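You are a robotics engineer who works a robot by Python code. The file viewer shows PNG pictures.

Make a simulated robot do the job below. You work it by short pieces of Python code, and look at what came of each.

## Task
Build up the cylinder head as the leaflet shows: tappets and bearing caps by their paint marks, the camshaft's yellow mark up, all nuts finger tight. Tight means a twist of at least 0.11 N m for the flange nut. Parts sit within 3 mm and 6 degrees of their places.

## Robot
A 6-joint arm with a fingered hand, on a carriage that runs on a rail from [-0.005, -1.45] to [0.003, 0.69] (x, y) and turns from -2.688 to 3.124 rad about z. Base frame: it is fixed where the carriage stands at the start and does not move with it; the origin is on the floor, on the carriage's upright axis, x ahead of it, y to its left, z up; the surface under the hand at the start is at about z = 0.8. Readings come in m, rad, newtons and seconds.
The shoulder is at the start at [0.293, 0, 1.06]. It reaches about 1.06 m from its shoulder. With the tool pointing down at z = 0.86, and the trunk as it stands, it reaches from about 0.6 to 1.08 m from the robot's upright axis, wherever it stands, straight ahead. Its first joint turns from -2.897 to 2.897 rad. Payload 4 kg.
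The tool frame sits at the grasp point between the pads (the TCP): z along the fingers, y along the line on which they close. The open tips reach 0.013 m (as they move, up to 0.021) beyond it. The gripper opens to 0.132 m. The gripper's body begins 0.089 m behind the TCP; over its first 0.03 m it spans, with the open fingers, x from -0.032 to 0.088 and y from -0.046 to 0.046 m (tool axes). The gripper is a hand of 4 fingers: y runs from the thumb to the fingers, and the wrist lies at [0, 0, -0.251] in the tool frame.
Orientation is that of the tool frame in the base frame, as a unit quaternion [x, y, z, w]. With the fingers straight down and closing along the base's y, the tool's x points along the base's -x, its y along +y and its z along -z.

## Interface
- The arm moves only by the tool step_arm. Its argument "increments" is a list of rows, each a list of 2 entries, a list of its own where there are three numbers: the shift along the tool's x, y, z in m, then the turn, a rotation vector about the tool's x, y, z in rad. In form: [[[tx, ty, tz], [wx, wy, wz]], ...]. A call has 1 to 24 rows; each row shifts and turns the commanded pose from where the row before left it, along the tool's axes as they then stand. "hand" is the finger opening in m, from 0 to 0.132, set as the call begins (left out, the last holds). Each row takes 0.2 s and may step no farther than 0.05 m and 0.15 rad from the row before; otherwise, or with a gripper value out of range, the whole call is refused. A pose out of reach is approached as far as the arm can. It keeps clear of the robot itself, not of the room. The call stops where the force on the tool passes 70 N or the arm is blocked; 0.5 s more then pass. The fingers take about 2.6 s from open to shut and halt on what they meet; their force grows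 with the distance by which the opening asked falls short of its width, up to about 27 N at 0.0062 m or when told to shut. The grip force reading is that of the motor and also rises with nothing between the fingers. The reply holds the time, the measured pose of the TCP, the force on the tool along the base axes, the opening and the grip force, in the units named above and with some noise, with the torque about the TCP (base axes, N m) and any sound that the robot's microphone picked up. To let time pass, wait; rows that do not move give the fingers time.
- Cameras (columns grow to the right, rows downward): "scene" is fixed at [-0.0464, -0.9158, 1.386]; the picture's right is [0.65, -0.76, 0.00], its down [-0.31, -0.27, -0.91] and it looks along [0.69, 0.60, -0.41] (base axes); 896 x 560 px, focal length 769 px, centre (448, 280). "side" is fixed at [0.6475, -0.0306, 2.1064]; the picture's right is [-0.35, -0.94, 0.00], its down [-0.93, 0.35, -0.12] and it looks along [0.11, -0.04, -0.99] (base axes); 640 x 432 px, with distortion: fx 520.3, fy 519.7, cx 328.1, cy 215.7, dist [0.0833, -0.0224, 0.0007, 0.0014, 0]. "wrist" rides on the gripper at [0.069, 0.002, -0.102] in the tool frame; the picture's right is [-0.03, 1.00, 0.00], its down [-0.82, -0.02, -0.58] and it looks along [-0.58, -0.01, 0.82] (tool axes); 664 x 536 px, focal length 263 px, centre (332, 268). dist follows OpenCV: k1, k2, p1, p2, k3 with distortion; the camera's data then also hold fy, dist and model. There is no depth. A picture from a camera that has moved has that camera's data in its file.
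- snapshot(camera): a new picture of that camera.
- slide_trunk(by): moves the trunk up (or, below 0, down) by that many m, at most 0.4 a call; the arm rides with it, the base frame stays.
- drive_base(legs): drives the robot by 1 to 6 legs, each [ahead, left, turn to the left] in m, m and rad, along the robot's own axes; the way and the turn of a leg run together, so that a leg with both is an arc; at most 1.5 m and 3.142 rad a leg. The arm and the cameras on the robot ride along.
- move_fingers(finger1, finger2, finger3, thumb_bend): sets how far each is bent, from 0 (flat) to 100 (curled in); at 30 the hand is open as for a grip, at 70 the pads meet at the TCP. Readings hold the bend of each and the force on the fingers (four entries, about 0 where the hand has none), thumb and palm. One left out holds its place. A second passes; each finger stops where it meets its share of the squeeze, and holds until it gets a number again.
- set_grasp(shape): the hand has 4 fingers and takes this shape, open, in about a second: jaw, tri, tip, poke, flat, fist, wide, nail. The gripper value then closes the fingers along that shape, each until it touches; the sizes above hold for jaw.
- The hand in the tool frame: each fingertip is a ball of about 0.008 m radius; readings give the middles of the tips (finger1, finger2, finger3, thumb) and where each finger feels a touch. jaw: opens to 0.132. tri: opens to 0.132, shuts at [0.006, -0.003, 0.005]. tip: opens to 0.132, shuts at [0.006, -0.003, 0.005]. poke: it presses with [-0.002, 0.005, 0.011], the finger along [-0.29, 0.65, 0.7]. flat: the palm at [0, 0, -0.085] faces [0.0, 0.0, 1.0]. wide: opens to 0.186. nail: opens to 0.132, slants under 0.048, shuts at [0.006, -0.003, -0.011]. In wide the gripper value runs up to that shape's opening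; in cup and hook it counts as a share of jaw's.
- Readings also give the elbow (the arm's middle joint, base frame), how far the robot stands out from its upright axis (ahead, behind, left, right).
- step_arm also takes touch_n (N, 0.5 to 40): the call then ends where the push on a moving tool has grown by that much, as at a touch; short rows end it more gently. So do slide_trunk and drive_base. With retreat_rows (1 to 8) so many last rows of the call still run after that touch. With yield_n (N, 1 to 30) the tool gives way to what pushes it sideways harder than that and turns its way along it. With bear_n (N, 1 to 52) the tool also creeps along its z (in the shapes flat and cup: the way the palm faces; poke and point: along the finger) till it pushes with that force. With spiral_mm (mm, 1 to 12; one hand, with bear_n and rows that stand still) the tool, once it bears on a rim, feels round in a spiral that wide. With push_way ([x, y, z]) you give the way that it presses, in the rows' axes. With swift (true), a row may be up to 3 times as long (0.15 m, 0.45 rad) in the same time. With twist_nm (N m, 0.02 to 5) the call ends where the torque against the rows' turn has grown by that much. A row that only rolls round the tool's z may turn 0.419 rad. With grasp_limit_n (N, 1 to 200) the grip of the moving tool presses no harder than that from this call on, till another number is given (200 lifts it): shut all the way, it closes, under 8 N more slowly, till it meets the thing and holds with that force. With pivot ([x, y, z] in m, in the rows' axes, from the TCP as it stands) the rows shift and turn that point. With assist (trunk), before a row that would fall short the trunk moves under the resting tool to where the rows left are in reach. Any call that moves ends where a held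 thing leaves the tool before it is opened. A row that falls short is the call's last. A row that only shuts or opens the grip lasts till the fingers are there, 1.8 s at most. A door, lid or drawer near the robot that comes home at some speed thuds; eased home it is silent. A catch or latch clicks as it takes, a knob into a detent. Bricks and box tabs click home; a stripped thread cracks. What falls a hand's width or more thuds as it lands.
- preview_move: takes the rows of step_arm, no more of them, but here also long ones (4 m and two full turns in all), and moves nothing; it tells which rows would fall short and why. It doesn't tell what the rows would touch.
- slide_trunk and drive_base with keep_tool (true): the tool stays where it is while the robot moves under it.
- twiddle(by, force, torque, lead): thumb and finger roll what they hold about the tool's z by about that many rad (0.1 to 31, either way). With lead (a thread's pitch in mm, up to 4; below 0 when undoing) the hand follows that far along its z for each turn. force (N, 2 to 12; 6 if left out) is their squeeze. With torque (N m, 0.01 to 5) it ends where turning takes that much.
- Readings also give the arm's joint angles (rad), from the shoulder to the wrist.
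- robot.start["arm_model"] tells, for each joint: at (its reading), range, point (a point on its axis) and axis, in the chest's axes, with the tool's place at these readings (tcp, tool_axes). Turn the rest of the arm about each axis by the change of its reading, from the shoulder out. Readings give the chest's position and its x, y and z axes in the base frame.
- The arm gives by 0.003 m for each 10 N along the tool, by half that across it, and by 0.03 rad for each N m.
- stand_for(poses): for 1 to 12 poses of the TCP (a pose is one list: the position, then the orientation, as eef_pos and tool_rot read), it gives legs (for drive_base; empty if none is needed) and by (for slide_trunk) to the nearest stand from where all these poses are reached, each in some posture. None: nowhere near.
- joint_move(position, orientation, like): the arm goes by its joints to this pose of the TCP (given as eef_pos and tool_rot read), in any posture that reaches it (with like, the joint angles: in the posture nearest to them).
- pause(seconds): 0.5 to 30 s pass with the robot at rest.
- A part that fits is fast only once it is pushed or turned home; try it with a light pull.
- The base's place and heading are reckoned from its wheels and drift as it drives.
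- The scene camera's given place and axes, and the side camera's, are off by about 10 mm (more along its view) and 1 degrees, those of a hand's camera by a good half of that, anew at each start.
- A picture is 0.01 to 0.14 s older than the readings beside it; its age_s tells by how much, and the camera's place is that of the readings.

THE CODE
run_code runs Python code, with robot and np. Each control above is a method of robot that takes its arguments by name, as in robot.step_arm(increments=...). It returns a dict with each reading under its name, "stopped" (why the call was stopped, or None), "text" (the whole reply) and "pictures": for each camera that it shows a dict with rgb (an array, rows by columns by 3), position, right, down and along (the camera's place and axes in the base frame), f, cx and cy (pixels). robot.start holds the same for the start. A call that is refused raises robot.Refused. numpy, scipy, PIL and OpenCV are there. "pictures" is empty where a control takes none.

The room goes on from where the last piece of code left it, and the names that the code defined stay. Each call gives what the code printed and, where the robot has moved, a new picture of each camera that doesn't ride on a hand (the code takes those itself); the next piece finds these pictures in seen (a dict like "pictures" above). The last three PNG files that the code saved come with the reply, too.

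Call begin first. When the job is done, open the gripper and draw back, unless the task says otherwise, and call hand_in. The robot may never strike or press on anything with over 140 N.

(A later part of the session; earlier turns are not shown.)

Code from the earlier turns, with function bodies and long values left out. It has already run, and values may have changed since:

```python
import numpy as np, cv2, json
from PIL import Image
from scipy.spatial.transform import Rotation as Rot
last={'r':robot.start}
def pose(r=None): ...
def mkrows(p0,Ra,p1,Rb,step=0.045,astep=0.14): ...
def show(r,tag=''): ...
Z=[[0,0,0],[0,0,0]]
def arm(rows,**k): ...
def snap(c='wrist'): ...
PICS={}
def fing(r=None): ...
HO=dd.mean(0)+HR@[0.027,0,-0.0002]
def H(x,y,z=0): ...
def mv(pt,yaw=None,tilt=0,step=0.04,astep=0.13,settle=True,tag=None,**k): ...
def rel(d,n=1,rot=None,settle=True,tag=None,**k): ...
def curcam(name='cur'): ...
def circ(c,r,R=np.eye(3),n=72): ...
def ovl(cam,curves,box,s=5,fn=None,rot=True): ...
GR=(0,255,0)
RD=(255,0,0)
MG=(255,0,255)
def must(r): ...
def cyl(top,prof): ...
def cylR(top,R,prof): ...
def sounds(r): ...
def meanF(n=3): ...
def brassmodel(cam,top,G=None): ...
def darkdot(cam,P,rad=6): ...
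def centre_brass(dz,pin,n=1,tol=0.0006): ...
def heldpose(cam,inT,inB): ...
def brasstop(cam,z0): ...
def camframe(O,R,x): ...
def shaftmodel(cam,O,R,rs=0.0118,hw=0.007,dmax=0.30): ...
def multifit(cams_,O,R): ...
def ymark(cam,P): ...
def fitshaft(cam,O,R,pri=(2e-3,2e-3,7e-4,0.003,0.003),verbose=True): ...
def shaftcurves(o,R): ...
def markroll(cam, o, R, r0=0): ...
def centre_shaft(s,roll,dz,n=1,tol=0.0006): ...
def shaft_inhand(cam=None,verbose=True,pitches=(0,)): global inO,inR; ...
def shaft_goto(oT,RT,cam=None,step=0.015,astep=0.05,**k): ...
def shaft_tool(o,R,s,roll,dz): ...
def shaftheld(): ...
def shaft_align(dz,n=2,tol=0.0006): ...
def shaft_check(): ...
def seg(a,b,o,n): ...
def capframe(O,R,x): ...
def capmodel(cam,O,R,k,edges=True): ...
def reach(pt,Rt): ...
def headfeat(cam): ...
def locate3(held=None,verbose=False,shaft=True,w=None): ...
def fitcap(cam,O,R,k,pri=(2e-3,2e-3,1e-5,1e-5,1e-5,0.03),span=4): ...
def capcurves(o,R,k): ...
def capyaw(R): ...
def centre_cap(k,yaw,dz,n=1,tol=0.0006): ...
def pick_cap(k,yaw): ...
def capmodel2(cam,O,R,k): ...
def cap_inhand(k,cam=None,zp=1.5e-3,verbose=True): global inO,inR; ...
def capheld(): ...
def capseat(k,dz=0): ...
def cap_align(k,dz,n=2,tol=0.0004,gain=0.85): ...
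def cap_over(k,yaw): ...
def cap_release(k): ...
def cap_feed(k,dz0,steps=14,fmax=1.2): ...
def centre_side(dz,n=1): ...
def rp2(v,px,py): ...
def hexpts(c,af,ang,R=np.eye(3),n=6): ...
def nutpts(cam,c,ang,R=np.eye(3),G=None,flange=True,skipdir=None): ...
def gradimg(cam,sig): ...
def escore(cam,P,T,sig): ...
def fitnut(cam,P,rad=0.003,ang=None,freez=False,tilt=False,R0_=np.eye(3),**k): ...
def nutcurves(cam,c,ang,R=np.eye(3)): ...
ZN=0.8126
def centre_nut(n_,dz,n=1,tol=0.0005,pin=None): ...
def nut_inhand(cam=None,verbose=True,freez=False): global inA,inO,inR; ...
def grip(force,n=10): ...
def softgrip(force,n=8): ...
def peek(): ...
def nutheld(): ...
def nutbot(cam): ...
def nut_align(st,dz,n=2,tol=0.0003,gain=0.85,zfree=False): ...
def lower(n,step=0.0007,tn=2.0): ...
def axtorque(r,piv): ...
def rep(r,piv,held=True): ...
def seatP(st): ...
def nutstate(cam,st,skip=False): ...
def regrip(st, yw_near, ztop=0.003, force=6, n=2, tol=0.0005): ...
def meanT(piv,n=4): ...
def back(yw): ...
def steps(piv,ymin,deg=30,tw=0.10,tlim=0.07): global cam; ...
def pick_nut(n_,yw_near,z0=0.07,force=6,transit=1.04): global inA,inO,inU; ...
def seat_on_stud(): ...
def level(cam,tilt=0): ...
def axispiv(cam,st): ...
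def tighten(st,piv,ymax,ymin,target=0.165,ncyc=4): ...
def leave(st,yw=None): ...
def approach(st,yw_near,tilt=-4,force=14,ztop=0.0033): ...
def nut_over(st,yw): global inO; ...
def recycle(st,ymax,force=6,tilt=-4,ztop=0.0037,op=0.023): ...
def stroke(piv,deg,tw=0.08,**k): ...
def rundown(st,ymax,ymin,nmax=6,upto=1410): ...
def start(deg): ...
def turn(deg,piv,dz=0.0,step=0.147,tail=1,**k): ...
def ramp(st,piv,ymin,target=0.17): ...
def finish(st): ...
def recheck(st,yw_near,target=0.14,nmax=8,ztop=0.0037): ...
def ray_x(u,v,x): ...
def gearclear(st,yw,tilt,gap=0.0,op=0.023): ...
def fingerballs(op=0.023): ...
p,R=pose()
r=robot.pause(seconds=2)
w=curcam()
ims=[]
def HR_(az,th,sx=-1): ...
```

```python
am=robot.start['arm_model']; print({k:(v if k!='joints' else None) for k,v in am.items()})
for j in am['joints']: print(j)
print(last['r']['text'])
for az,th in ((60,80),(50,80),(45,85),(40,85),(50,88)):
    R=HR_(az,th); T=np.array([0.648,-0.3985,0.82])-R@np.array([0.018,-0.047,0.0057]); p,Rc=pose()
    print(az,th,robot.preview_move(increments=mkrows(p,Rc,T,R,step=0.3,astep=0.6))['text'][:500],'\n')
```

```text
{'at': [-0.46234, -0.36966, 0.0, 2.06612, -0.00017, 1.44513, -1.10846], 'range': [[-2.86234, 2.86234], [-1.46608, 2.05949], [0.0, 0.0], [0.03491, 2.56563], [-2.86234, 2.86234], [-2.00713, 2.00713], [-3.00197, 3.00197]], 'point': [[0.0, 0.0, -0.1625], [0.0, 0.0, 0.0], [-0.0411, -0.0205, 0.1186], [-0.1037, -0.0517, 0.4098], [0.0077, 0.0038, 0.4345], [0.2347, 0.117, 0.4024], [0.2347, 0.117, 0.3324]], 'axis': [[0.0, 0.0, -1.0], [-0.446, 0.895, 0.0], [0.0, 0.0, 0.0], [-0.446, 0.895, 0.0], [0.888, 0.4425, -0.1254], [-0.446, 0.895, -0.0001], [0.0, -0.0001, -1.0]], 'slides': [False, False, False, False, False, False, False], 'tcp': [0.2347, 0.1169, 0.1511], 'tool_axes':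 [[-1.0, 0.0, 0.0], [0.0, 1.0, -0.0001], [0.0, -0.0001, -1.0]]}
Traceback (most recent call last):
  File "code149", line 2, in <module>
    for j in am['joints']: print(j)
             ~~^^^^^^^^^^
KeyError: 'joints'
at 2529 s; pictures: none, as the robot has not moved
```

```python
from scipy.optimize import least_squares
AP=np.array(am['point']); AA=np.array(am['axis']); AT=np.array(am['at']); AR=np.array(am['range']); CH=np.array(last['r']['chest position'])
def fk(q,ch=CH):
    R=np.eye(3); t=np.zeros(3); pts=[]
    for i in range(7):
        pts.append(ch+R@AP[i]+t)
        if i==2: continue
        Ri=Rot.from_rotvec(AA[i]/np.linalg.norm(AA[i])*(q[i]-AT[i])).as_matrix(); t=t+R@(AP[i]-Ri@AP[i]); R=R@Ri
    return ch+R@np.array(am['tcp'])+t,R@np.array(am['tool_axes']).T,np.array(pts)
q0=np.array(last['r']['joint angles']); print(fk(q0)[0],pose()[0],np.round(fk(q0)[1]-pose()[1],3))
def ik(T,R,q0,ch=CH):
    idx=[0,1,3,4,5,6]
    def f(x):
        q=np.zeros(7); q[idx]=x; p,Rr,_=fk(q,ch); return np.r_[p-T,0.3*Rot.from_matrix(Rr@R.T).as_rotvec()]
    s=least_squares(f,q0[idx]); q=np.zeros(7); q[idx]=s.x; return q,np.linalg.norm(s.fun)
TIP=np.array([0.018,-0.047,0.0057])
for dz in (0,-0.1,-0.2):
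    for az,th in ((75,80),(60,80),(50,80),(45,80),(45,88),(35,88),(60,70)):
        R=HR_(az,th); T=np.array([0.648,-0.3985,0.82])-R@TIP; q,e=ik(T,R,np.array([1.1,0.9,0,1.3,0.9,1.8,-2.]),CH+[0,0,dz]); print(dz,az,th,np.round(q,2),round(e,4),np.round(fk(q,CH+[0,0,dz])[2][5],3))
```

```text
[ 0.6197 -0.5574  0.949 ] [ 0.6199 -0.56    0.9495] [[-0.001  0.001  0.   ]
 [ 0.001  0.001  0.   ]
 [ 0.    -0.    -0.   ]]
0 75 80 [ 1.12  1.27  0.    1.08  0.78  1.99 -2.61] 0.0 [ 0.602 -0.64   0.911]
0 60 80 [ 1.19  1.18  0.    1.3   0.92  1.81 -2.63] 0.0 [ 0.541 -0.62   0.911]
0 50 80 [ 1.23  1.12  0.    1.45  1.02  1.69 -2.66] 0.0 [ 0.504 -0.598  0.911]
0 45 80 [ 1.25  1.1   0.    1.52  1.08  1.64 -2.68] 0.0 [ 0.488 -0.584  0.911]
0 45 88 [ 1.27  1.17  0.    1.47  1.13  1.76 -2.69] 0.0 [ 0.48  -0.592  0.876]
0 35 88 [ 1.3   1.12  0.    1.62  1.24  1.67 -2.77] 0.0 [ 0.449 -0.56   0.876]
0 60 70 [ 1.17  1.08  0.    1.39  0.85  1.65 -2.62] 0.0 [ 0.551 -0.603  0.952]
-0.1 75 80 [ 1.12  1.1   0.    1.16  0.81  2.06 -2.53] 0.0 [ 0.602 -0.64   0.911]
-0.1 60 80 [ 1.19  1.    0.    1.37  0.94  1.87 -2.53] 0.0 [ 0.541 -0.62   0.911]
-0.1 50 80 [ 1.23  0.94  0.    1.51  1.04  1.75 -2.55] 0.0 [ 0.504 -0.598  0.911]
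-0.1 45 80 [ 1.25  0.91  0.    1.59  1.09  1.7  -2.57] 0.0 [ 0.488 -0.584  0.911]
-0.1 45 88 [ 1.27  0.98  0.    1.55  1.15  1.81 -2.59] 0.0 [ 0.48  -0.592  0.876]
-0.1 35 88 [ 1.3   0.92  0.    1.7   1.26  1.71 -2.65] 0.0 [ 0.449 -0.56   0.876]
-0.1 60 70 [ 1.17  0.91  0.    1.43  0.87  1.74 -2.52] 0.0 [ 0.551 -0.603  0.952]
-0.2 75 80 [ 1.12  0.96  0.    1.16  0.88  2.15 -2.41] 0.0 [ 0.602 -0.64   0.911]
-0.2 60 80 [ 1.19  0.85  0.    1.37  0.99  1.96 -2.4 ] 0.0 [ 0.541 -0.62   0.911]
-0.2 50 80 [ 1.23  0.78  0.    1.51  1.07  1.83 -2.41] 0.0 [ 0.504 -0.598  0.911]
-0.2 45 80 [ 1.25  0.75  0.    1.59  1.11  1.77 -2.42] 0.0 [ 0.488 -0.584  0.911]
-0.2 45 88 [ 1.27  0.81  0.    1.57  1.18  1.87 -2.45] 0.0 [ 0.48  -0.592  0.876]
-0.2 35 88 [ 1.3   0.74  0.    1.72  1.28  1.75 -2.5 ] 0.0 [ 0.449 -0.56   0.876]
-0.2 60 70 [ 1.17  0.78  0.    1.4   0.89  1.84 -2.39] 0.0 [ 0.551 -0.603  0.952]
at 2529 s; pictures: none, as the robot has not moved
```

```python
must(mv([0.62,-0.54,0.97],-30,0))
for i in range(2): r=robot.move_fingers(finger1=100,finger2=100,finger3=33,thumb_bend=31); r=robot.pause(seconds=1.0); last['r']=r; fing(r)
TIP=np.array(r['fingertips'][3]); RH=HR_(60,82)
T1=np.array([0.648,-0.3985,0.82])-0.075*np.array([0.5,0.866,0])+[0,0,0.05]-RH@TIP; print(T1)
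p,Rc=pose(); rows=mkrows(p,Rc,T1,RH,step=0.02,astep=0.1); q=np.array(last['r']['joint angles'])
for s in np.linspace(0,1,6):
    Rs=Rc@Rot.from_rotvec(Rot.from_matrix(Rc.T@RH).as_rotvec()*s).as_matrix(); q,e=ik(p+(T1-p)*s,Rs,q); print(np.round(q,2),round(e,4),np.round(p+(T1-p)*s+Rs@TIP,3),np.round(fk(q)[2][5],3))
print(robot.preview_move(increments=rows)['text'][:400])
```

```text
w 0.0559 g 0.0 fingers bend [100.0, 100.0, 33.0, 25.0] tips [[18.5, -21.8, -43.7], [-18.1, -21.0, -44.8], [-18.5, -70.4, 6.4], [17.7, -71.9, 6.7]] ff [0.0, 0.0, 0.0, 0.0, 0.0, 0.1]
 w 0.055 g 0.1 fingers bend [100.0, 100.0, 33.0, 27.0] tips [[18.5, -21.8, -43.7], [-18.1, -21.0, -44.8], [-18.5, -70.4, 6.4], [18.1, -71.6, 5.5]] ff [0.1, 0.0, 0.0, 0.1, 0.0, 0.0]
[ 0.6284 -0.4686  0.9417]
[ 1.03  0.64  0.    1.45  0.01  1.04 -2.08] 0.0 [ 0.57  -0.592  0.964] [ 0.62  -0.539  1.221]
[ 1.11  0.72  0.    1.36  0.26  1.23 -2.26] 0.0 [ 0.573 -0.574  0.939] [ 0.586 -0.586  1.205]
[ 1.18  0.81  0.    1.27  0.45  1.44 -2.37] 0.0 [ 0.58  -0.551  0.915] [ 0.555 -0.629  1.17 ]
[ 1.23  0.93  0.    1.2   0.62  1.64 -2.44] 0.0 [ 0.589 -0.525  0.895] [ 0.53  -0.661  1.117]
[ 1.26  1.05  0.    1.14  0.77  1.83 -2.47] 0.0 [ 0.599 -0.495  0.88 ] [ 0.512 -0.681  1.051]
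[ 1.27  1.16  0.    1.11  0.93  2.01 -2.48] 0.0 [ 0.61  -0.463  0.87 ] [ 0.504 -0.684  0.977]
every row is in reach
fingertips at the last pose, as now bent (base frame): [[0.589, -0.5, 0.927], [0.62, -0.518, 0.927], [0.641, -0.481, 0.872], [0.609, -0.464, 0.87]]
at 2536 s; pictures: scene, side
```

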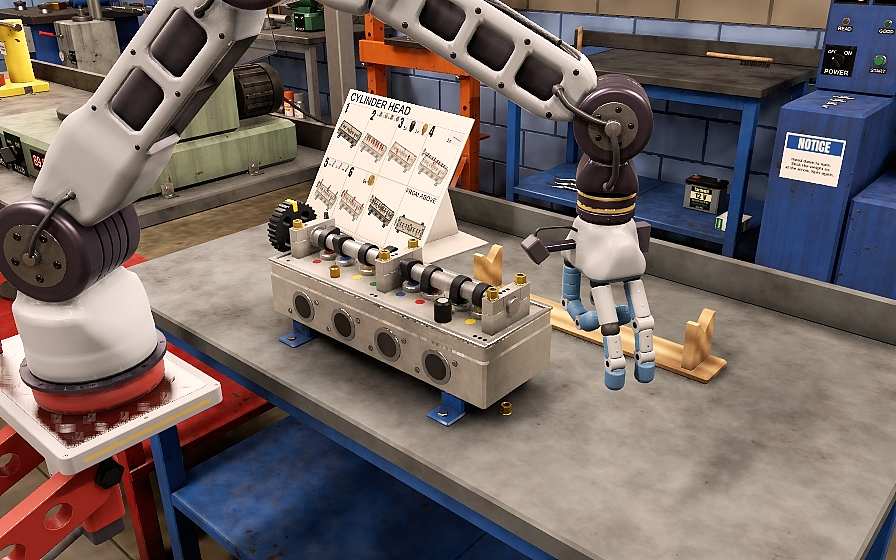

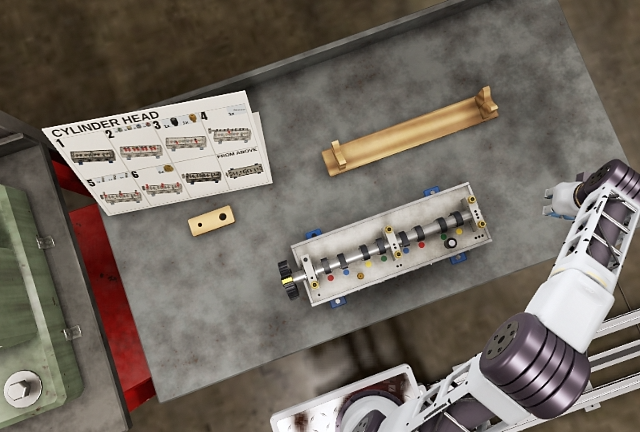

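```python
AZ=58; DH=np.array([np.cos(np.radians(AZ)),np.sin(np.radians(AZ)),0]); RH=HR_(AZ,82); TIP=np.array([0.018,-0.0717,0.006]); NF=np.array([0.6482,-0.3987,ZN])
T1=NF-0.052*DH+[0,0,0.040]-RH@TIP
p,Rc=pose(); rows=mkrows(p,Rc,T1,RH,step=0.02,astep=0.1); r=arm(rows+[Z,Z]); show(r); print(r['joint angles']); fing()
cam=curcam(); print(cam['tp']+cam['tR']@TIP)
c,a,_,s=fitnut(cam,NF,rad=0.004); print(c,a,s)
def upright(cam,cv,box,s,fn):
    im=ovl(cam,cv,box,s,rot=False); Image.fromarray(np.rot90(im,1)).save(fn)
L=np.array([H(x,-0.22,0.834-HO[2]) for x in np.linspace(-0.075,0.075,40)])
upright(cam,nutcurves(cam,c,a)+[(L,GR),((cam['tp']+cam['tR']@TIP)[None],MG)],(0,100,450,420),3,'a.png')
```

```text
t 2539.8 p [ 0.637  -0.4483  0.9236] rpy [ 81.78   0.44 -31.89] F [0.6, 0.3, 0.6] T [0.03, 0.04, 0.03] w 0.0559 g 0.0 stop None
[1.258, 1.14, 0.0, 1.225, 0.935, 1.925, -2.529]
 w 0.0559 g 0.0 fingers bend [100.0, 100.0, 33.0, 25.0] tips [[18.5, -21.8, -43.7], [-18.1, -21.0, -44.8], [-18.5, -70.4, 6.4], [17.4, -73.0, 6.0]] ff [0.0, 0.0, 0.0, 0.0, 0.0, 0.1]
[ 0.6193 -0.4432  0.8522]
[ 0.6468 -0.3986  0.8126] 43.680912924757386 9.32
at 2540 s; pictures: scene, side, a.png
```

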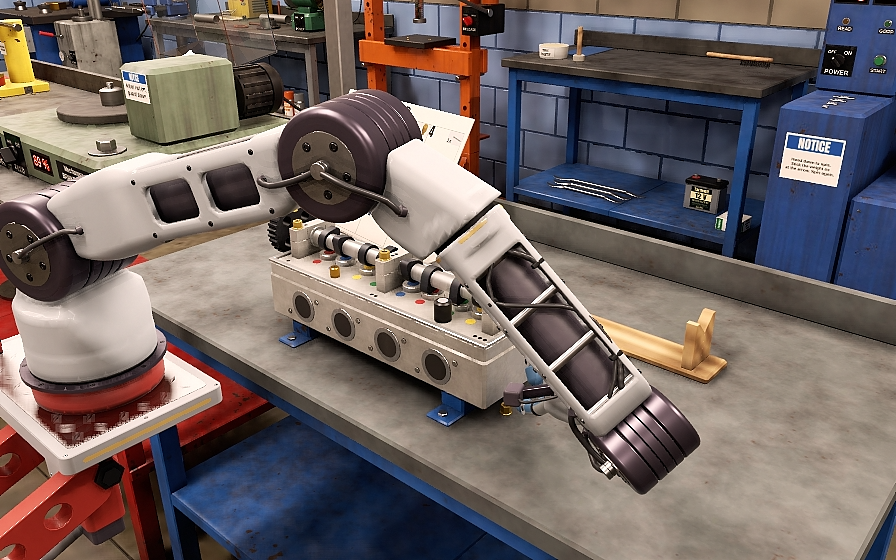

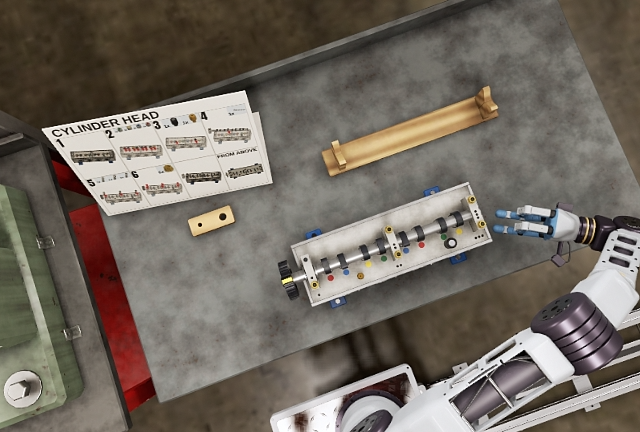

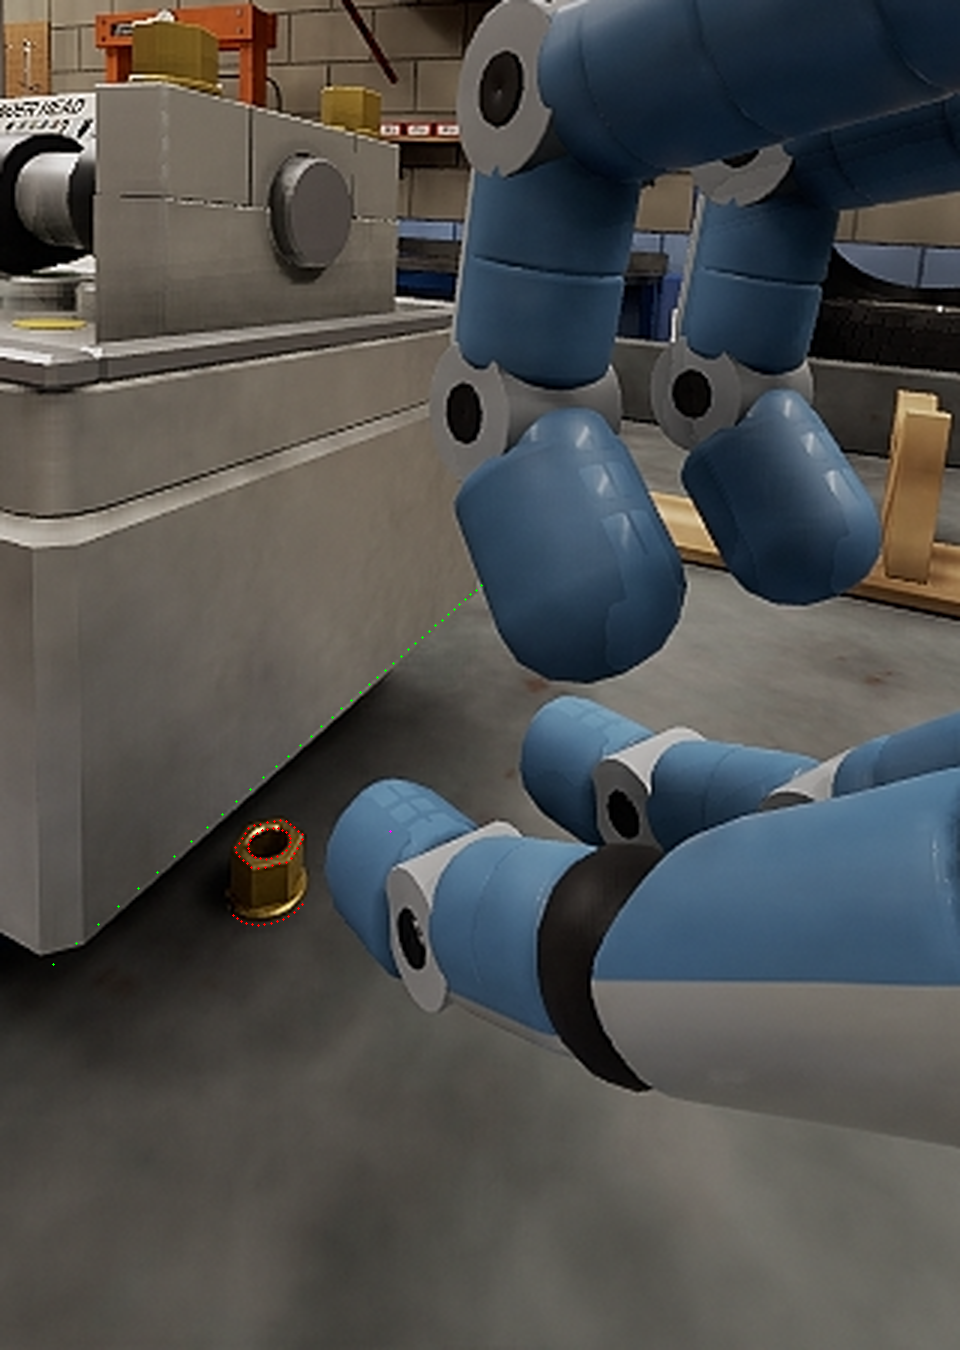

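```python
def tipnow(cam): return cam['tp']+cam['tR']@TIP
def pic(fn=None,box=(70,170,260,370),s=4):
    cam=curcam(); im=ovl(cam,[(L,GR),(tipnow(cam)[None],MG),(circ(NF,0.0044,np.eye(3)),RD)],box,s,rot=False); im=np.rot90(im,1)
    print(' tip-nut',np.round((tipnow(cam)-NF)*1000,1),'F',last['r']['wrist_force'],'ff',last['r']['finger forces'],last['r'].get('touch'))
    if fn: Image.fromarray(im).save(fn)
    return cam,im
NF=c.copy()
must(rel(NF-0.026*DH+[0,0,0.0102]-tipnow(cam),n=6,touch_n=3)); cam,i1=pic(); c,a,_,s=fitnut(cam,NF,rad=0.003); print(c,a,s)
if s>8 and np.linalg.norm(c-NF)<0.003: NF=0.5*(NF+c)
must(rel(NF-0.018*DH+[0,0,0.0102]-tipnow(cam),n=3,touch_n=2)); cam,i2=pic()
Image.fromarray(np.hstack([i1,i2])).save('a.png')
```

```text
tip-nut [-13.7 -20.9  11. ] F [-0.1, -0.2, -1.2] ff [0.0, 0.1, 0.1, 0.1, 0.1, 0.0] None
[ 0.6484 -0.3967  0.8126] 43.21103351341455 8.44
 tip-nut [ -9.7 -16.   11.3] F [-0.7, 0.0, 0.7] ff [0.0, 0.1, 0.0, 0.0, 0.1, 0.0] None
at 2543 s; pictures: scene, side, a.png
```

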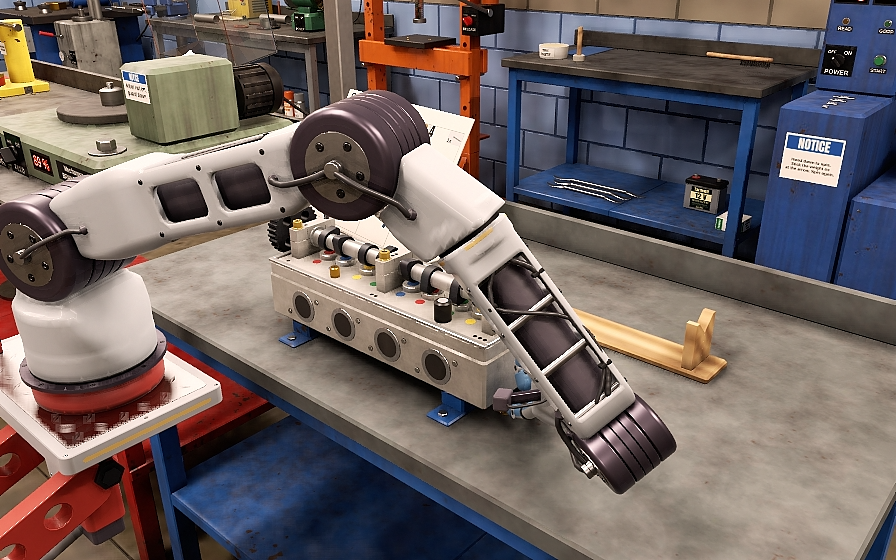

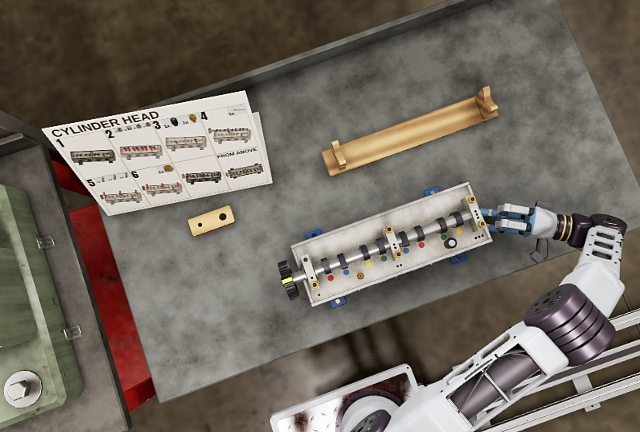

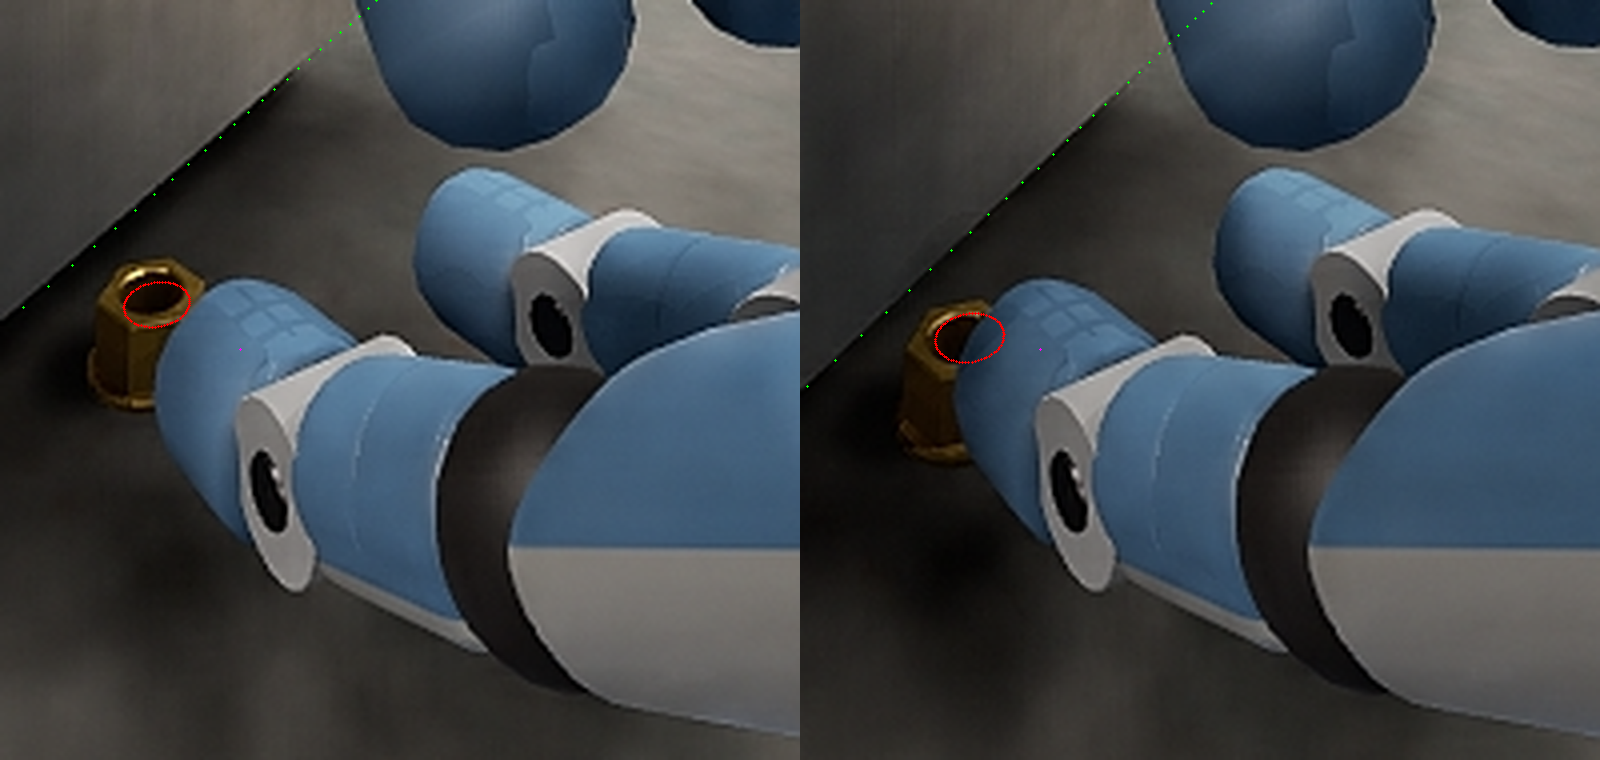

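```python
d=NF-0.0005*DH-tipnow(cam); d[2]=0
r=rel(d*0.5,n=5,touch_n=2); cam,i1=pic()
if not r['stopped']:
    d=NF-0.0005*DH-tipnow(cam); d[2]=0; r=rel(d,n=6,touch_n=2); cam,i2=pic(); ims=[i1,i2]
    if not r['stopped']:
        r=rel([0,0,-0.006],n=10,touch_n=2); cam,i3=pic(); ims.append(i3); print(meanF())
    Image.fromarray(np.hstack(ims)).resize((len(ims)*600,570)).save('a.png')
```

```text
tip-nut [-5.4 -8.3 10.6] F [0.0, -0.3, -0.3] ff [0.0, 0.0, 0.1, 0.0, 0.1, 0.0] None
 tip-nut [-0.6  0.7 10.9] F [-1.1, -0.1, 0.2] ff [0.0, 0.0, 0.0, 0.1, 0.6, 0.0] [None, None, None, [0.0183, -0.0832, 0.005]]
 tip-nut [-0.3 -0.1  4.4] F [-0.4, 0.7, 1.4] ff [0.1, 0.0, 0.0, 0.0, 0.9, 0.0] [None, None, None, [0.0187, -0.0771, 0.0028]]
[ 0.1  -0.16  0.18]
at 2549 s; pictures: scene, side, a.png
```

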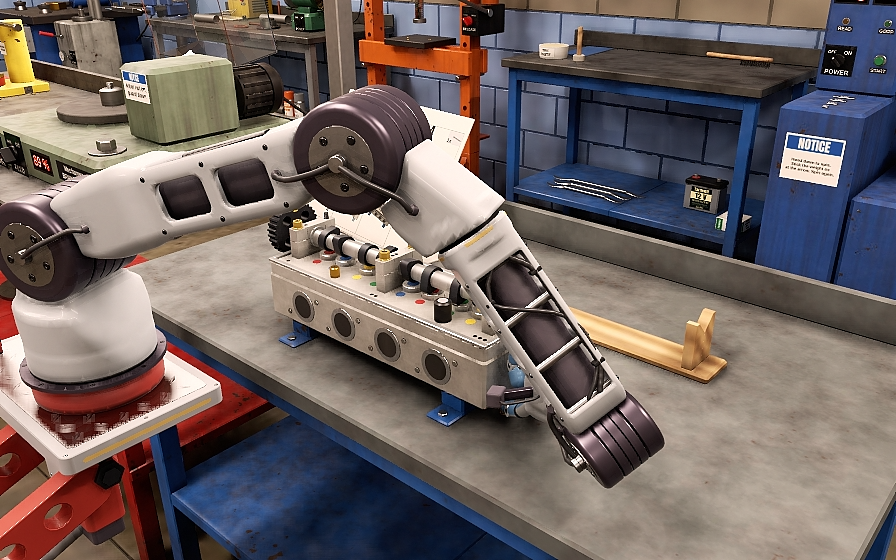

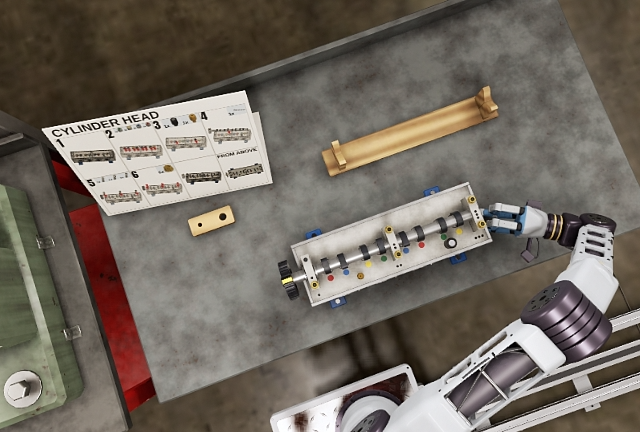

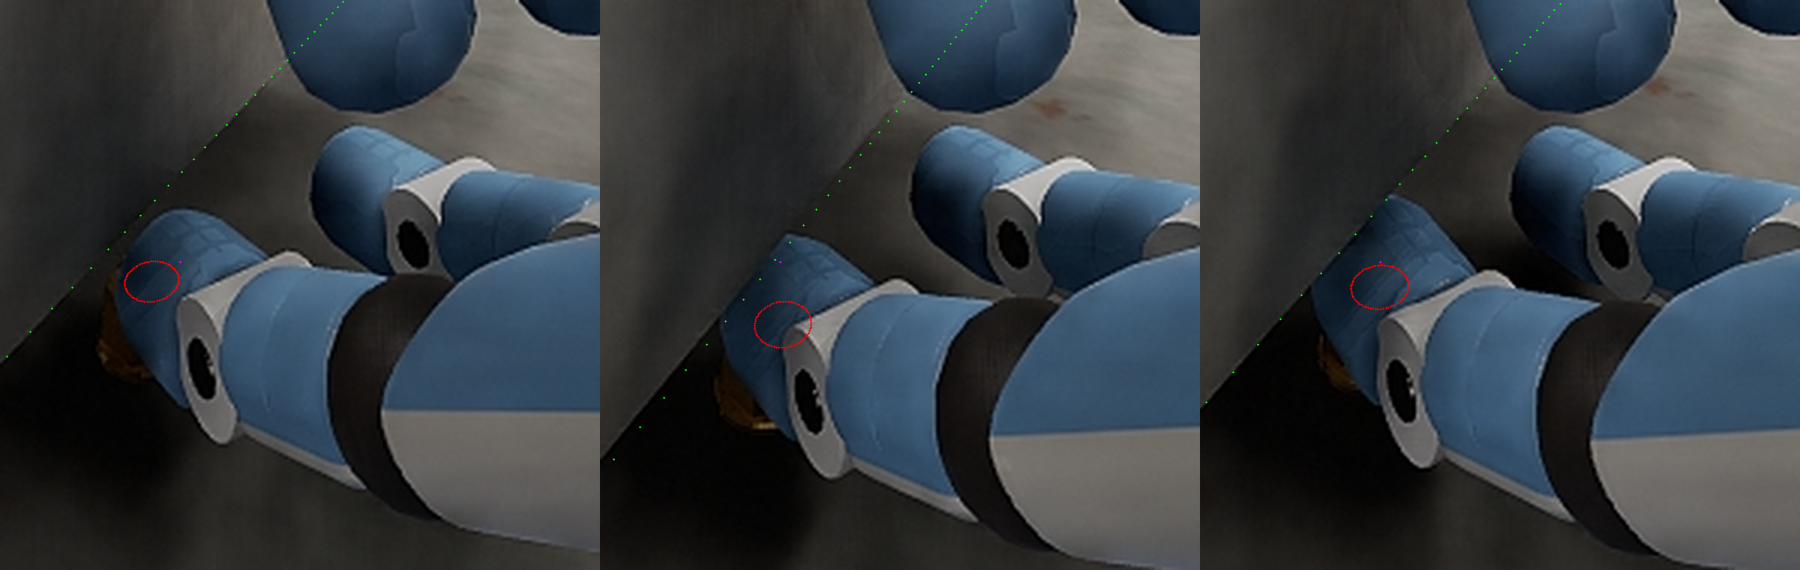

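```python
fing(); r=rel([0,0,-0.0015],n=3); fing(); print(r['touch']); cam,i1=pic()
r=rel(-0.008*DH,n=8); fing(); cam,i2=pic()
def bright(im): return np.clip(255*(im/255.)**0.55,0,255).astype(np.uint8)
Image.fromarray(bright(np.hstack([i1,i2]))).save('a.png')
```

```text
w 0.0513 g 0.0 fingers bend [100.0, 100.0, 33.0, 27.0] tips [[18.5, -21.8, -43.7], [-18.1, -21.0, -44.8], [-18.5, -70.4, 6.4], [19.1, -68.5, 4.5]] ff [0.0, 0.1, 0.0, 0.1, 0.1, 0.1]
 w 0.0506 g 0.1 fingers bend [100.0, 100.0, 33.0, 32.0] tips [[18.5, -21.8, -43.7], [-18.1, -21.0, -44.8], [-18.5, -70.4, 6.4], [20.4, -66.2, 4.5]] ff [0.0, 0.1, 0.0, 0.1, 0.0, 0.0]
Traceback (most recent call last):
  File "code155", line 1, in <module>
    fing(); r=rel([0,0,-0.0015],n=3); fing(); print(r['touch']); cam,i1=pic()
                                                    ~^^^^^^^^^
KeyError: 'touch'
at 2550 s; pictures: scene, side
```

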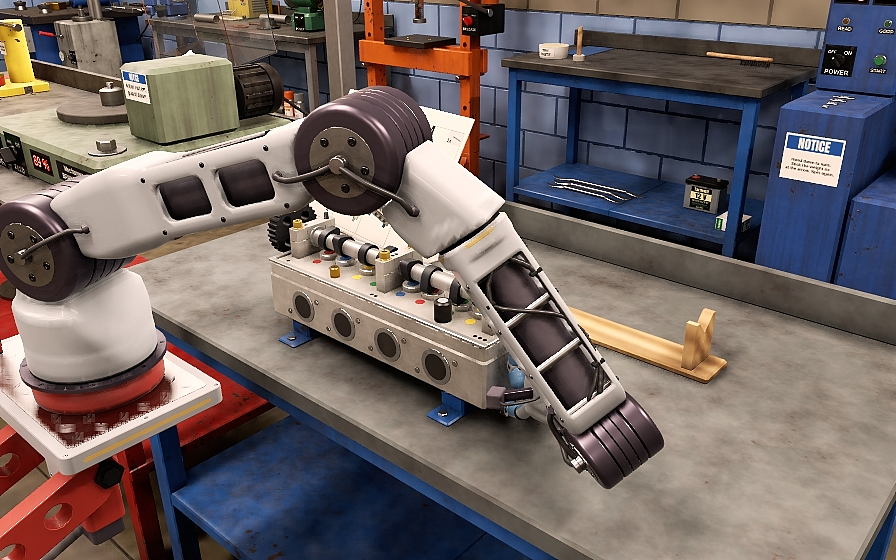

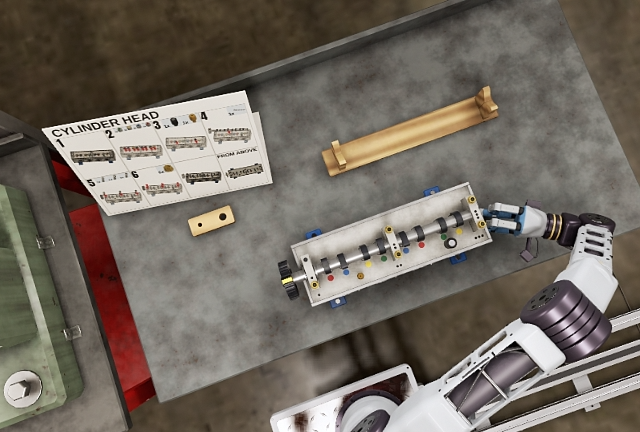

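```python
def bright(im): return np.clip(255*(im/255.)**0.5,0,255).astype(np.uint8)
cam,i1=pic(box=(90,170,230,320),s=6); r=arm([Z,Z]); fing(); cam,i2=pic(box=(90,170,230,320),s=6)
Image.fromarray(bright(np.hstack([i1,i2]))).save('a.png'); print(r['text'])
```

```text
tip-nut [0.2 0.6 2.6] F [0.2, 0.8, 0.1] ff [0.0, 0.1, 0.0, 0.1, 0.0, 0.0] None
 w 0.051 g 0.3 fingers bend [100.0, 100.0, 33.0, 31.0] tips [[18.5, -21.8, -43.7], [-18.1, -21.0, -44.8], [-18.5, -70.4, 6.4], [18.7, -66.9, 5.5]] ff [0.1, 0.0, 0.0, 0.0, 0.3, 0.1]
 tip-nut [0.1 0.6 2.7] F [-0.6, 0.4, 0.7] ff [0.1, 0.0, 0.0, 0.0, 0.3, 0.1] None
time: 2550.7
eef_pos: [0.6648, -0.4034, 0.8863]
tool_rot: [0.209, 0.726, 0.631, 0.177]
wrist_force: [-0.6, 0.4, 0.7]
mean force: [-0.29, 0.13, 0.39]
torque: [-0.04, 0.02, -0.03]
width: 0.051
grasp_force: 0.3
shape: fingers
bend: [100.0, 100.0, 33.0, 31.0]
finger forces: [0.1, 0.0, 0.0, 0.0, 0.3, 0.1]
fingertips: [[0.0185, -0.0218, -0.0437], [-0.0181, -0.021, -0.0448], [-0.0185, -0.0704, 0.0064], [0.0187, -0.0669, 0.0055]]
joint angles: [1.196, 1.143, 0.0, 1.354, 0.956, 1.815, -2.615]
elbow: [0.4414, -0.3749, 1.1991]
joints allow a turn about the tool's z of: [5.585, -0.349]
trunk travel left (down, up): [-0.375, 0.253]
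robot x, y, heading: [-0.0019, 0.0001, -0.002]
stands out: [0.69, 0.3, 0.92, 1.681]
chest position: [0.2935, 0.0017, 1.0595]
chest axes: [[1.0, 0.0, 0.0], [0.0, 1.0, 0.0], [0.0, 0.0, 1.0]]
at 2551 s; pictures: scene, side, a.png
```

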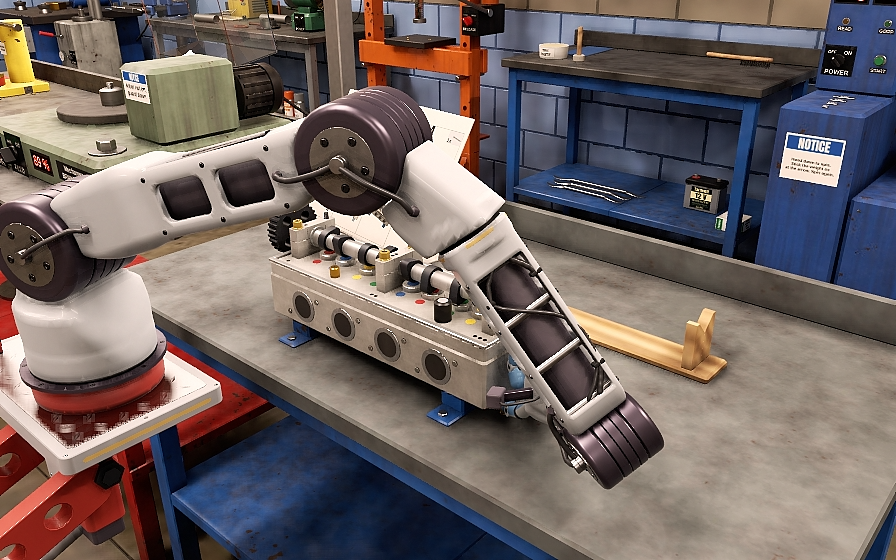

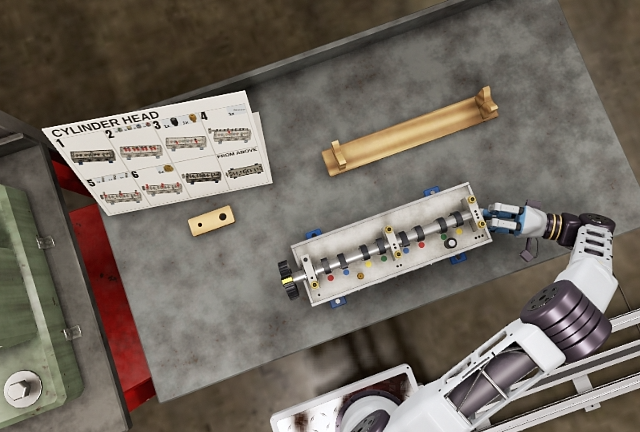

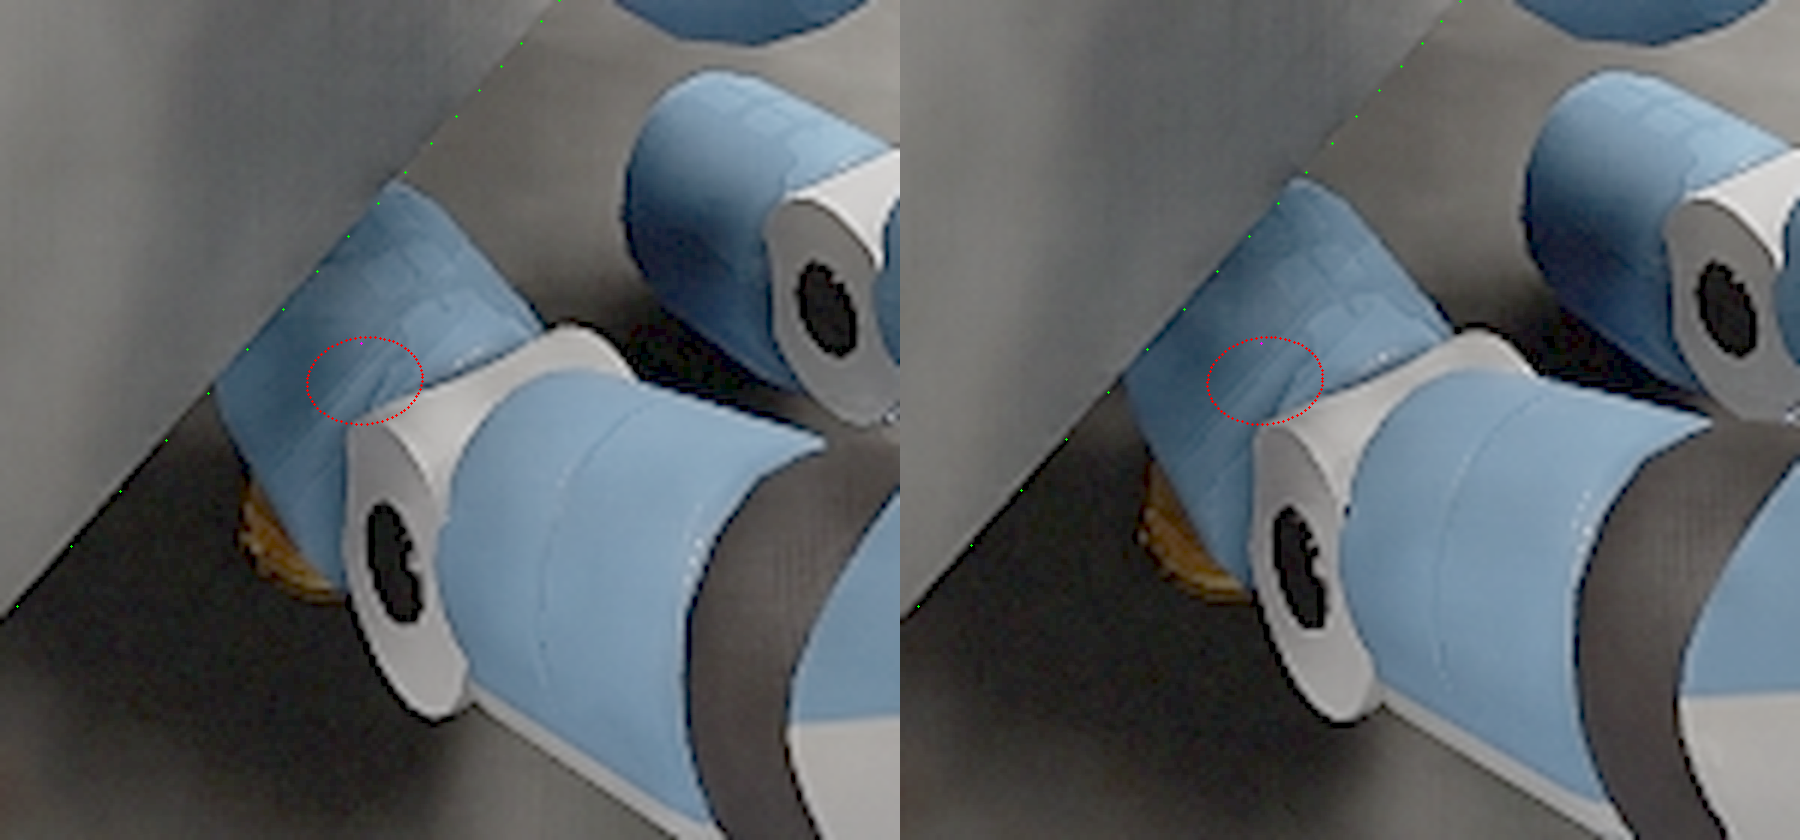

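```python
r=arm([Z],grasp_limit_n=3); fing()
r=robot.move_fingers(thumb_bend=24); last['r']=r; fing(); print(r.get('touch'),r['wrist_force'])
r=arm([Z,Z,Z]); fing(); print(r.get('touch'),r['mean force'])
cam,i1=pic(box=(90,170,230,320),s=6); Image.fromarray(bright(i1)).save('a.png')
```

```text
w 0.0509 g 0.1 fingers bend [100.0, 100.0, 32.0, 31.0] tips [[18.5, -21.8, -43.7], [-18.1, -21.0, -44.8], [-18.5, -70.4, 6.4], [18.7, -66.9, 5.5]] ff [0.1, 0.0, 0.1, 0.1, 0.3, 0.0]
 w 0.0526 g 2.2 fingers bend [100.0, 100.0, 29.0, 28.0] tips [[18.5, -21.8, -43.7], [-18.1, -21.0, -44.8], [-17.7, -75.1, 4.5], [18.0, -68.0, 4.7]] ff [0.1, 0.0, 0.0, 0.1, 4.1, 0.0]
[None, None, None, [0.0215, -0.076, 0.0036]] [-0.1, 0.2, 3.6]
 w 0.0532 g 2.3 fingers bend [100.0, 100.0, 24.0, 27.0] tips [[18.5, -21.8, -43.7], [-18.1, -21.0, -44.8], [-18.2, -78.8, 5.2], [18.0, -68.6, 6.4]] ff [0.0, 0.1, 0.3, 0.1, 4.4, 0.0]
[None, None, [-0.0226, -0.0867, 0.0092], [0.0223, -0.0764, 0.0066]] [0.23, -0.33, 4.43]
 tip-nut [ 0.7 -0.6  2.7] F [-1.0, -1.2, 5.0] ff [0.0, 0.1, 0.3, 0.1, 4.4, 0.0] [None, None, [-0.0226, -0.0867, 0.0092], [0.0223, -0.0764, 0.0066]]
at 2553 s; pictures: scene, side, a.png
```

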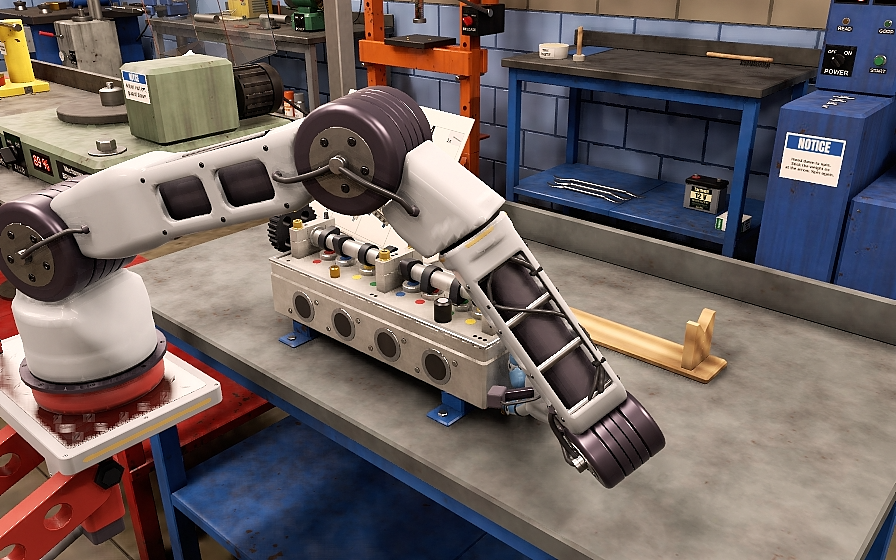

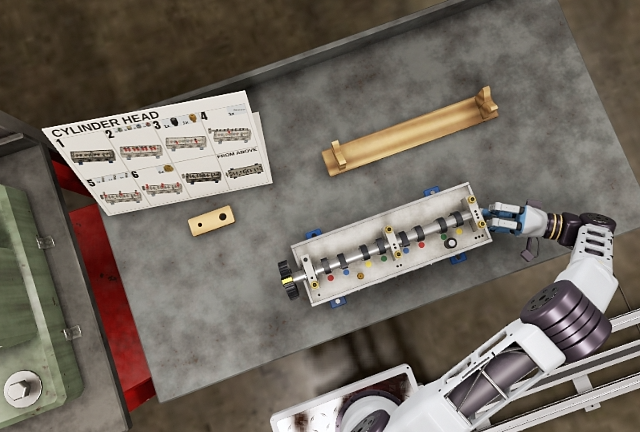

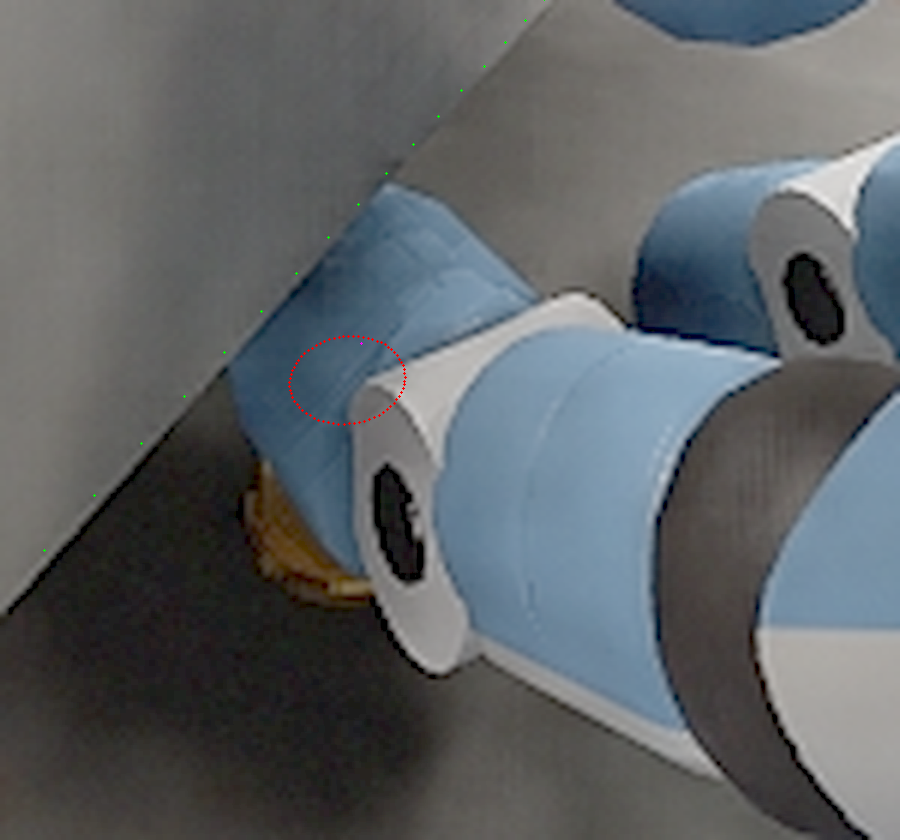

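```python
r=rel(-0.008*DH,n=8); fing(); cam,i2=pic(box=(90,170,230,320),s=6); Image.fromarray(bright(i2)).save('a.png')
```

```text
w 0.0538 g 1.8 fingers bend [100.0, 100.0, 27.0, 30.0] tips [[18.5, -21.8, -43.7], [-18.1, -21.0, -44.8], [-18.2, -77.9, 4.1], [19.5, -69.1, 5.9]] ff [0.0, 0.1, 0.0, 0.0, 3.6, 0.0]
 tip-nut [-5.  -6.   4.2] F [-1.3, 0.3, 3.1] ff [0.0, 0.1, 0.0, 0.0, 3.6, 0.0] [None, None, None, [0.0198, -0.0771, 0.0038]]
at 2556 s; pictures: scene, side, a.png
```

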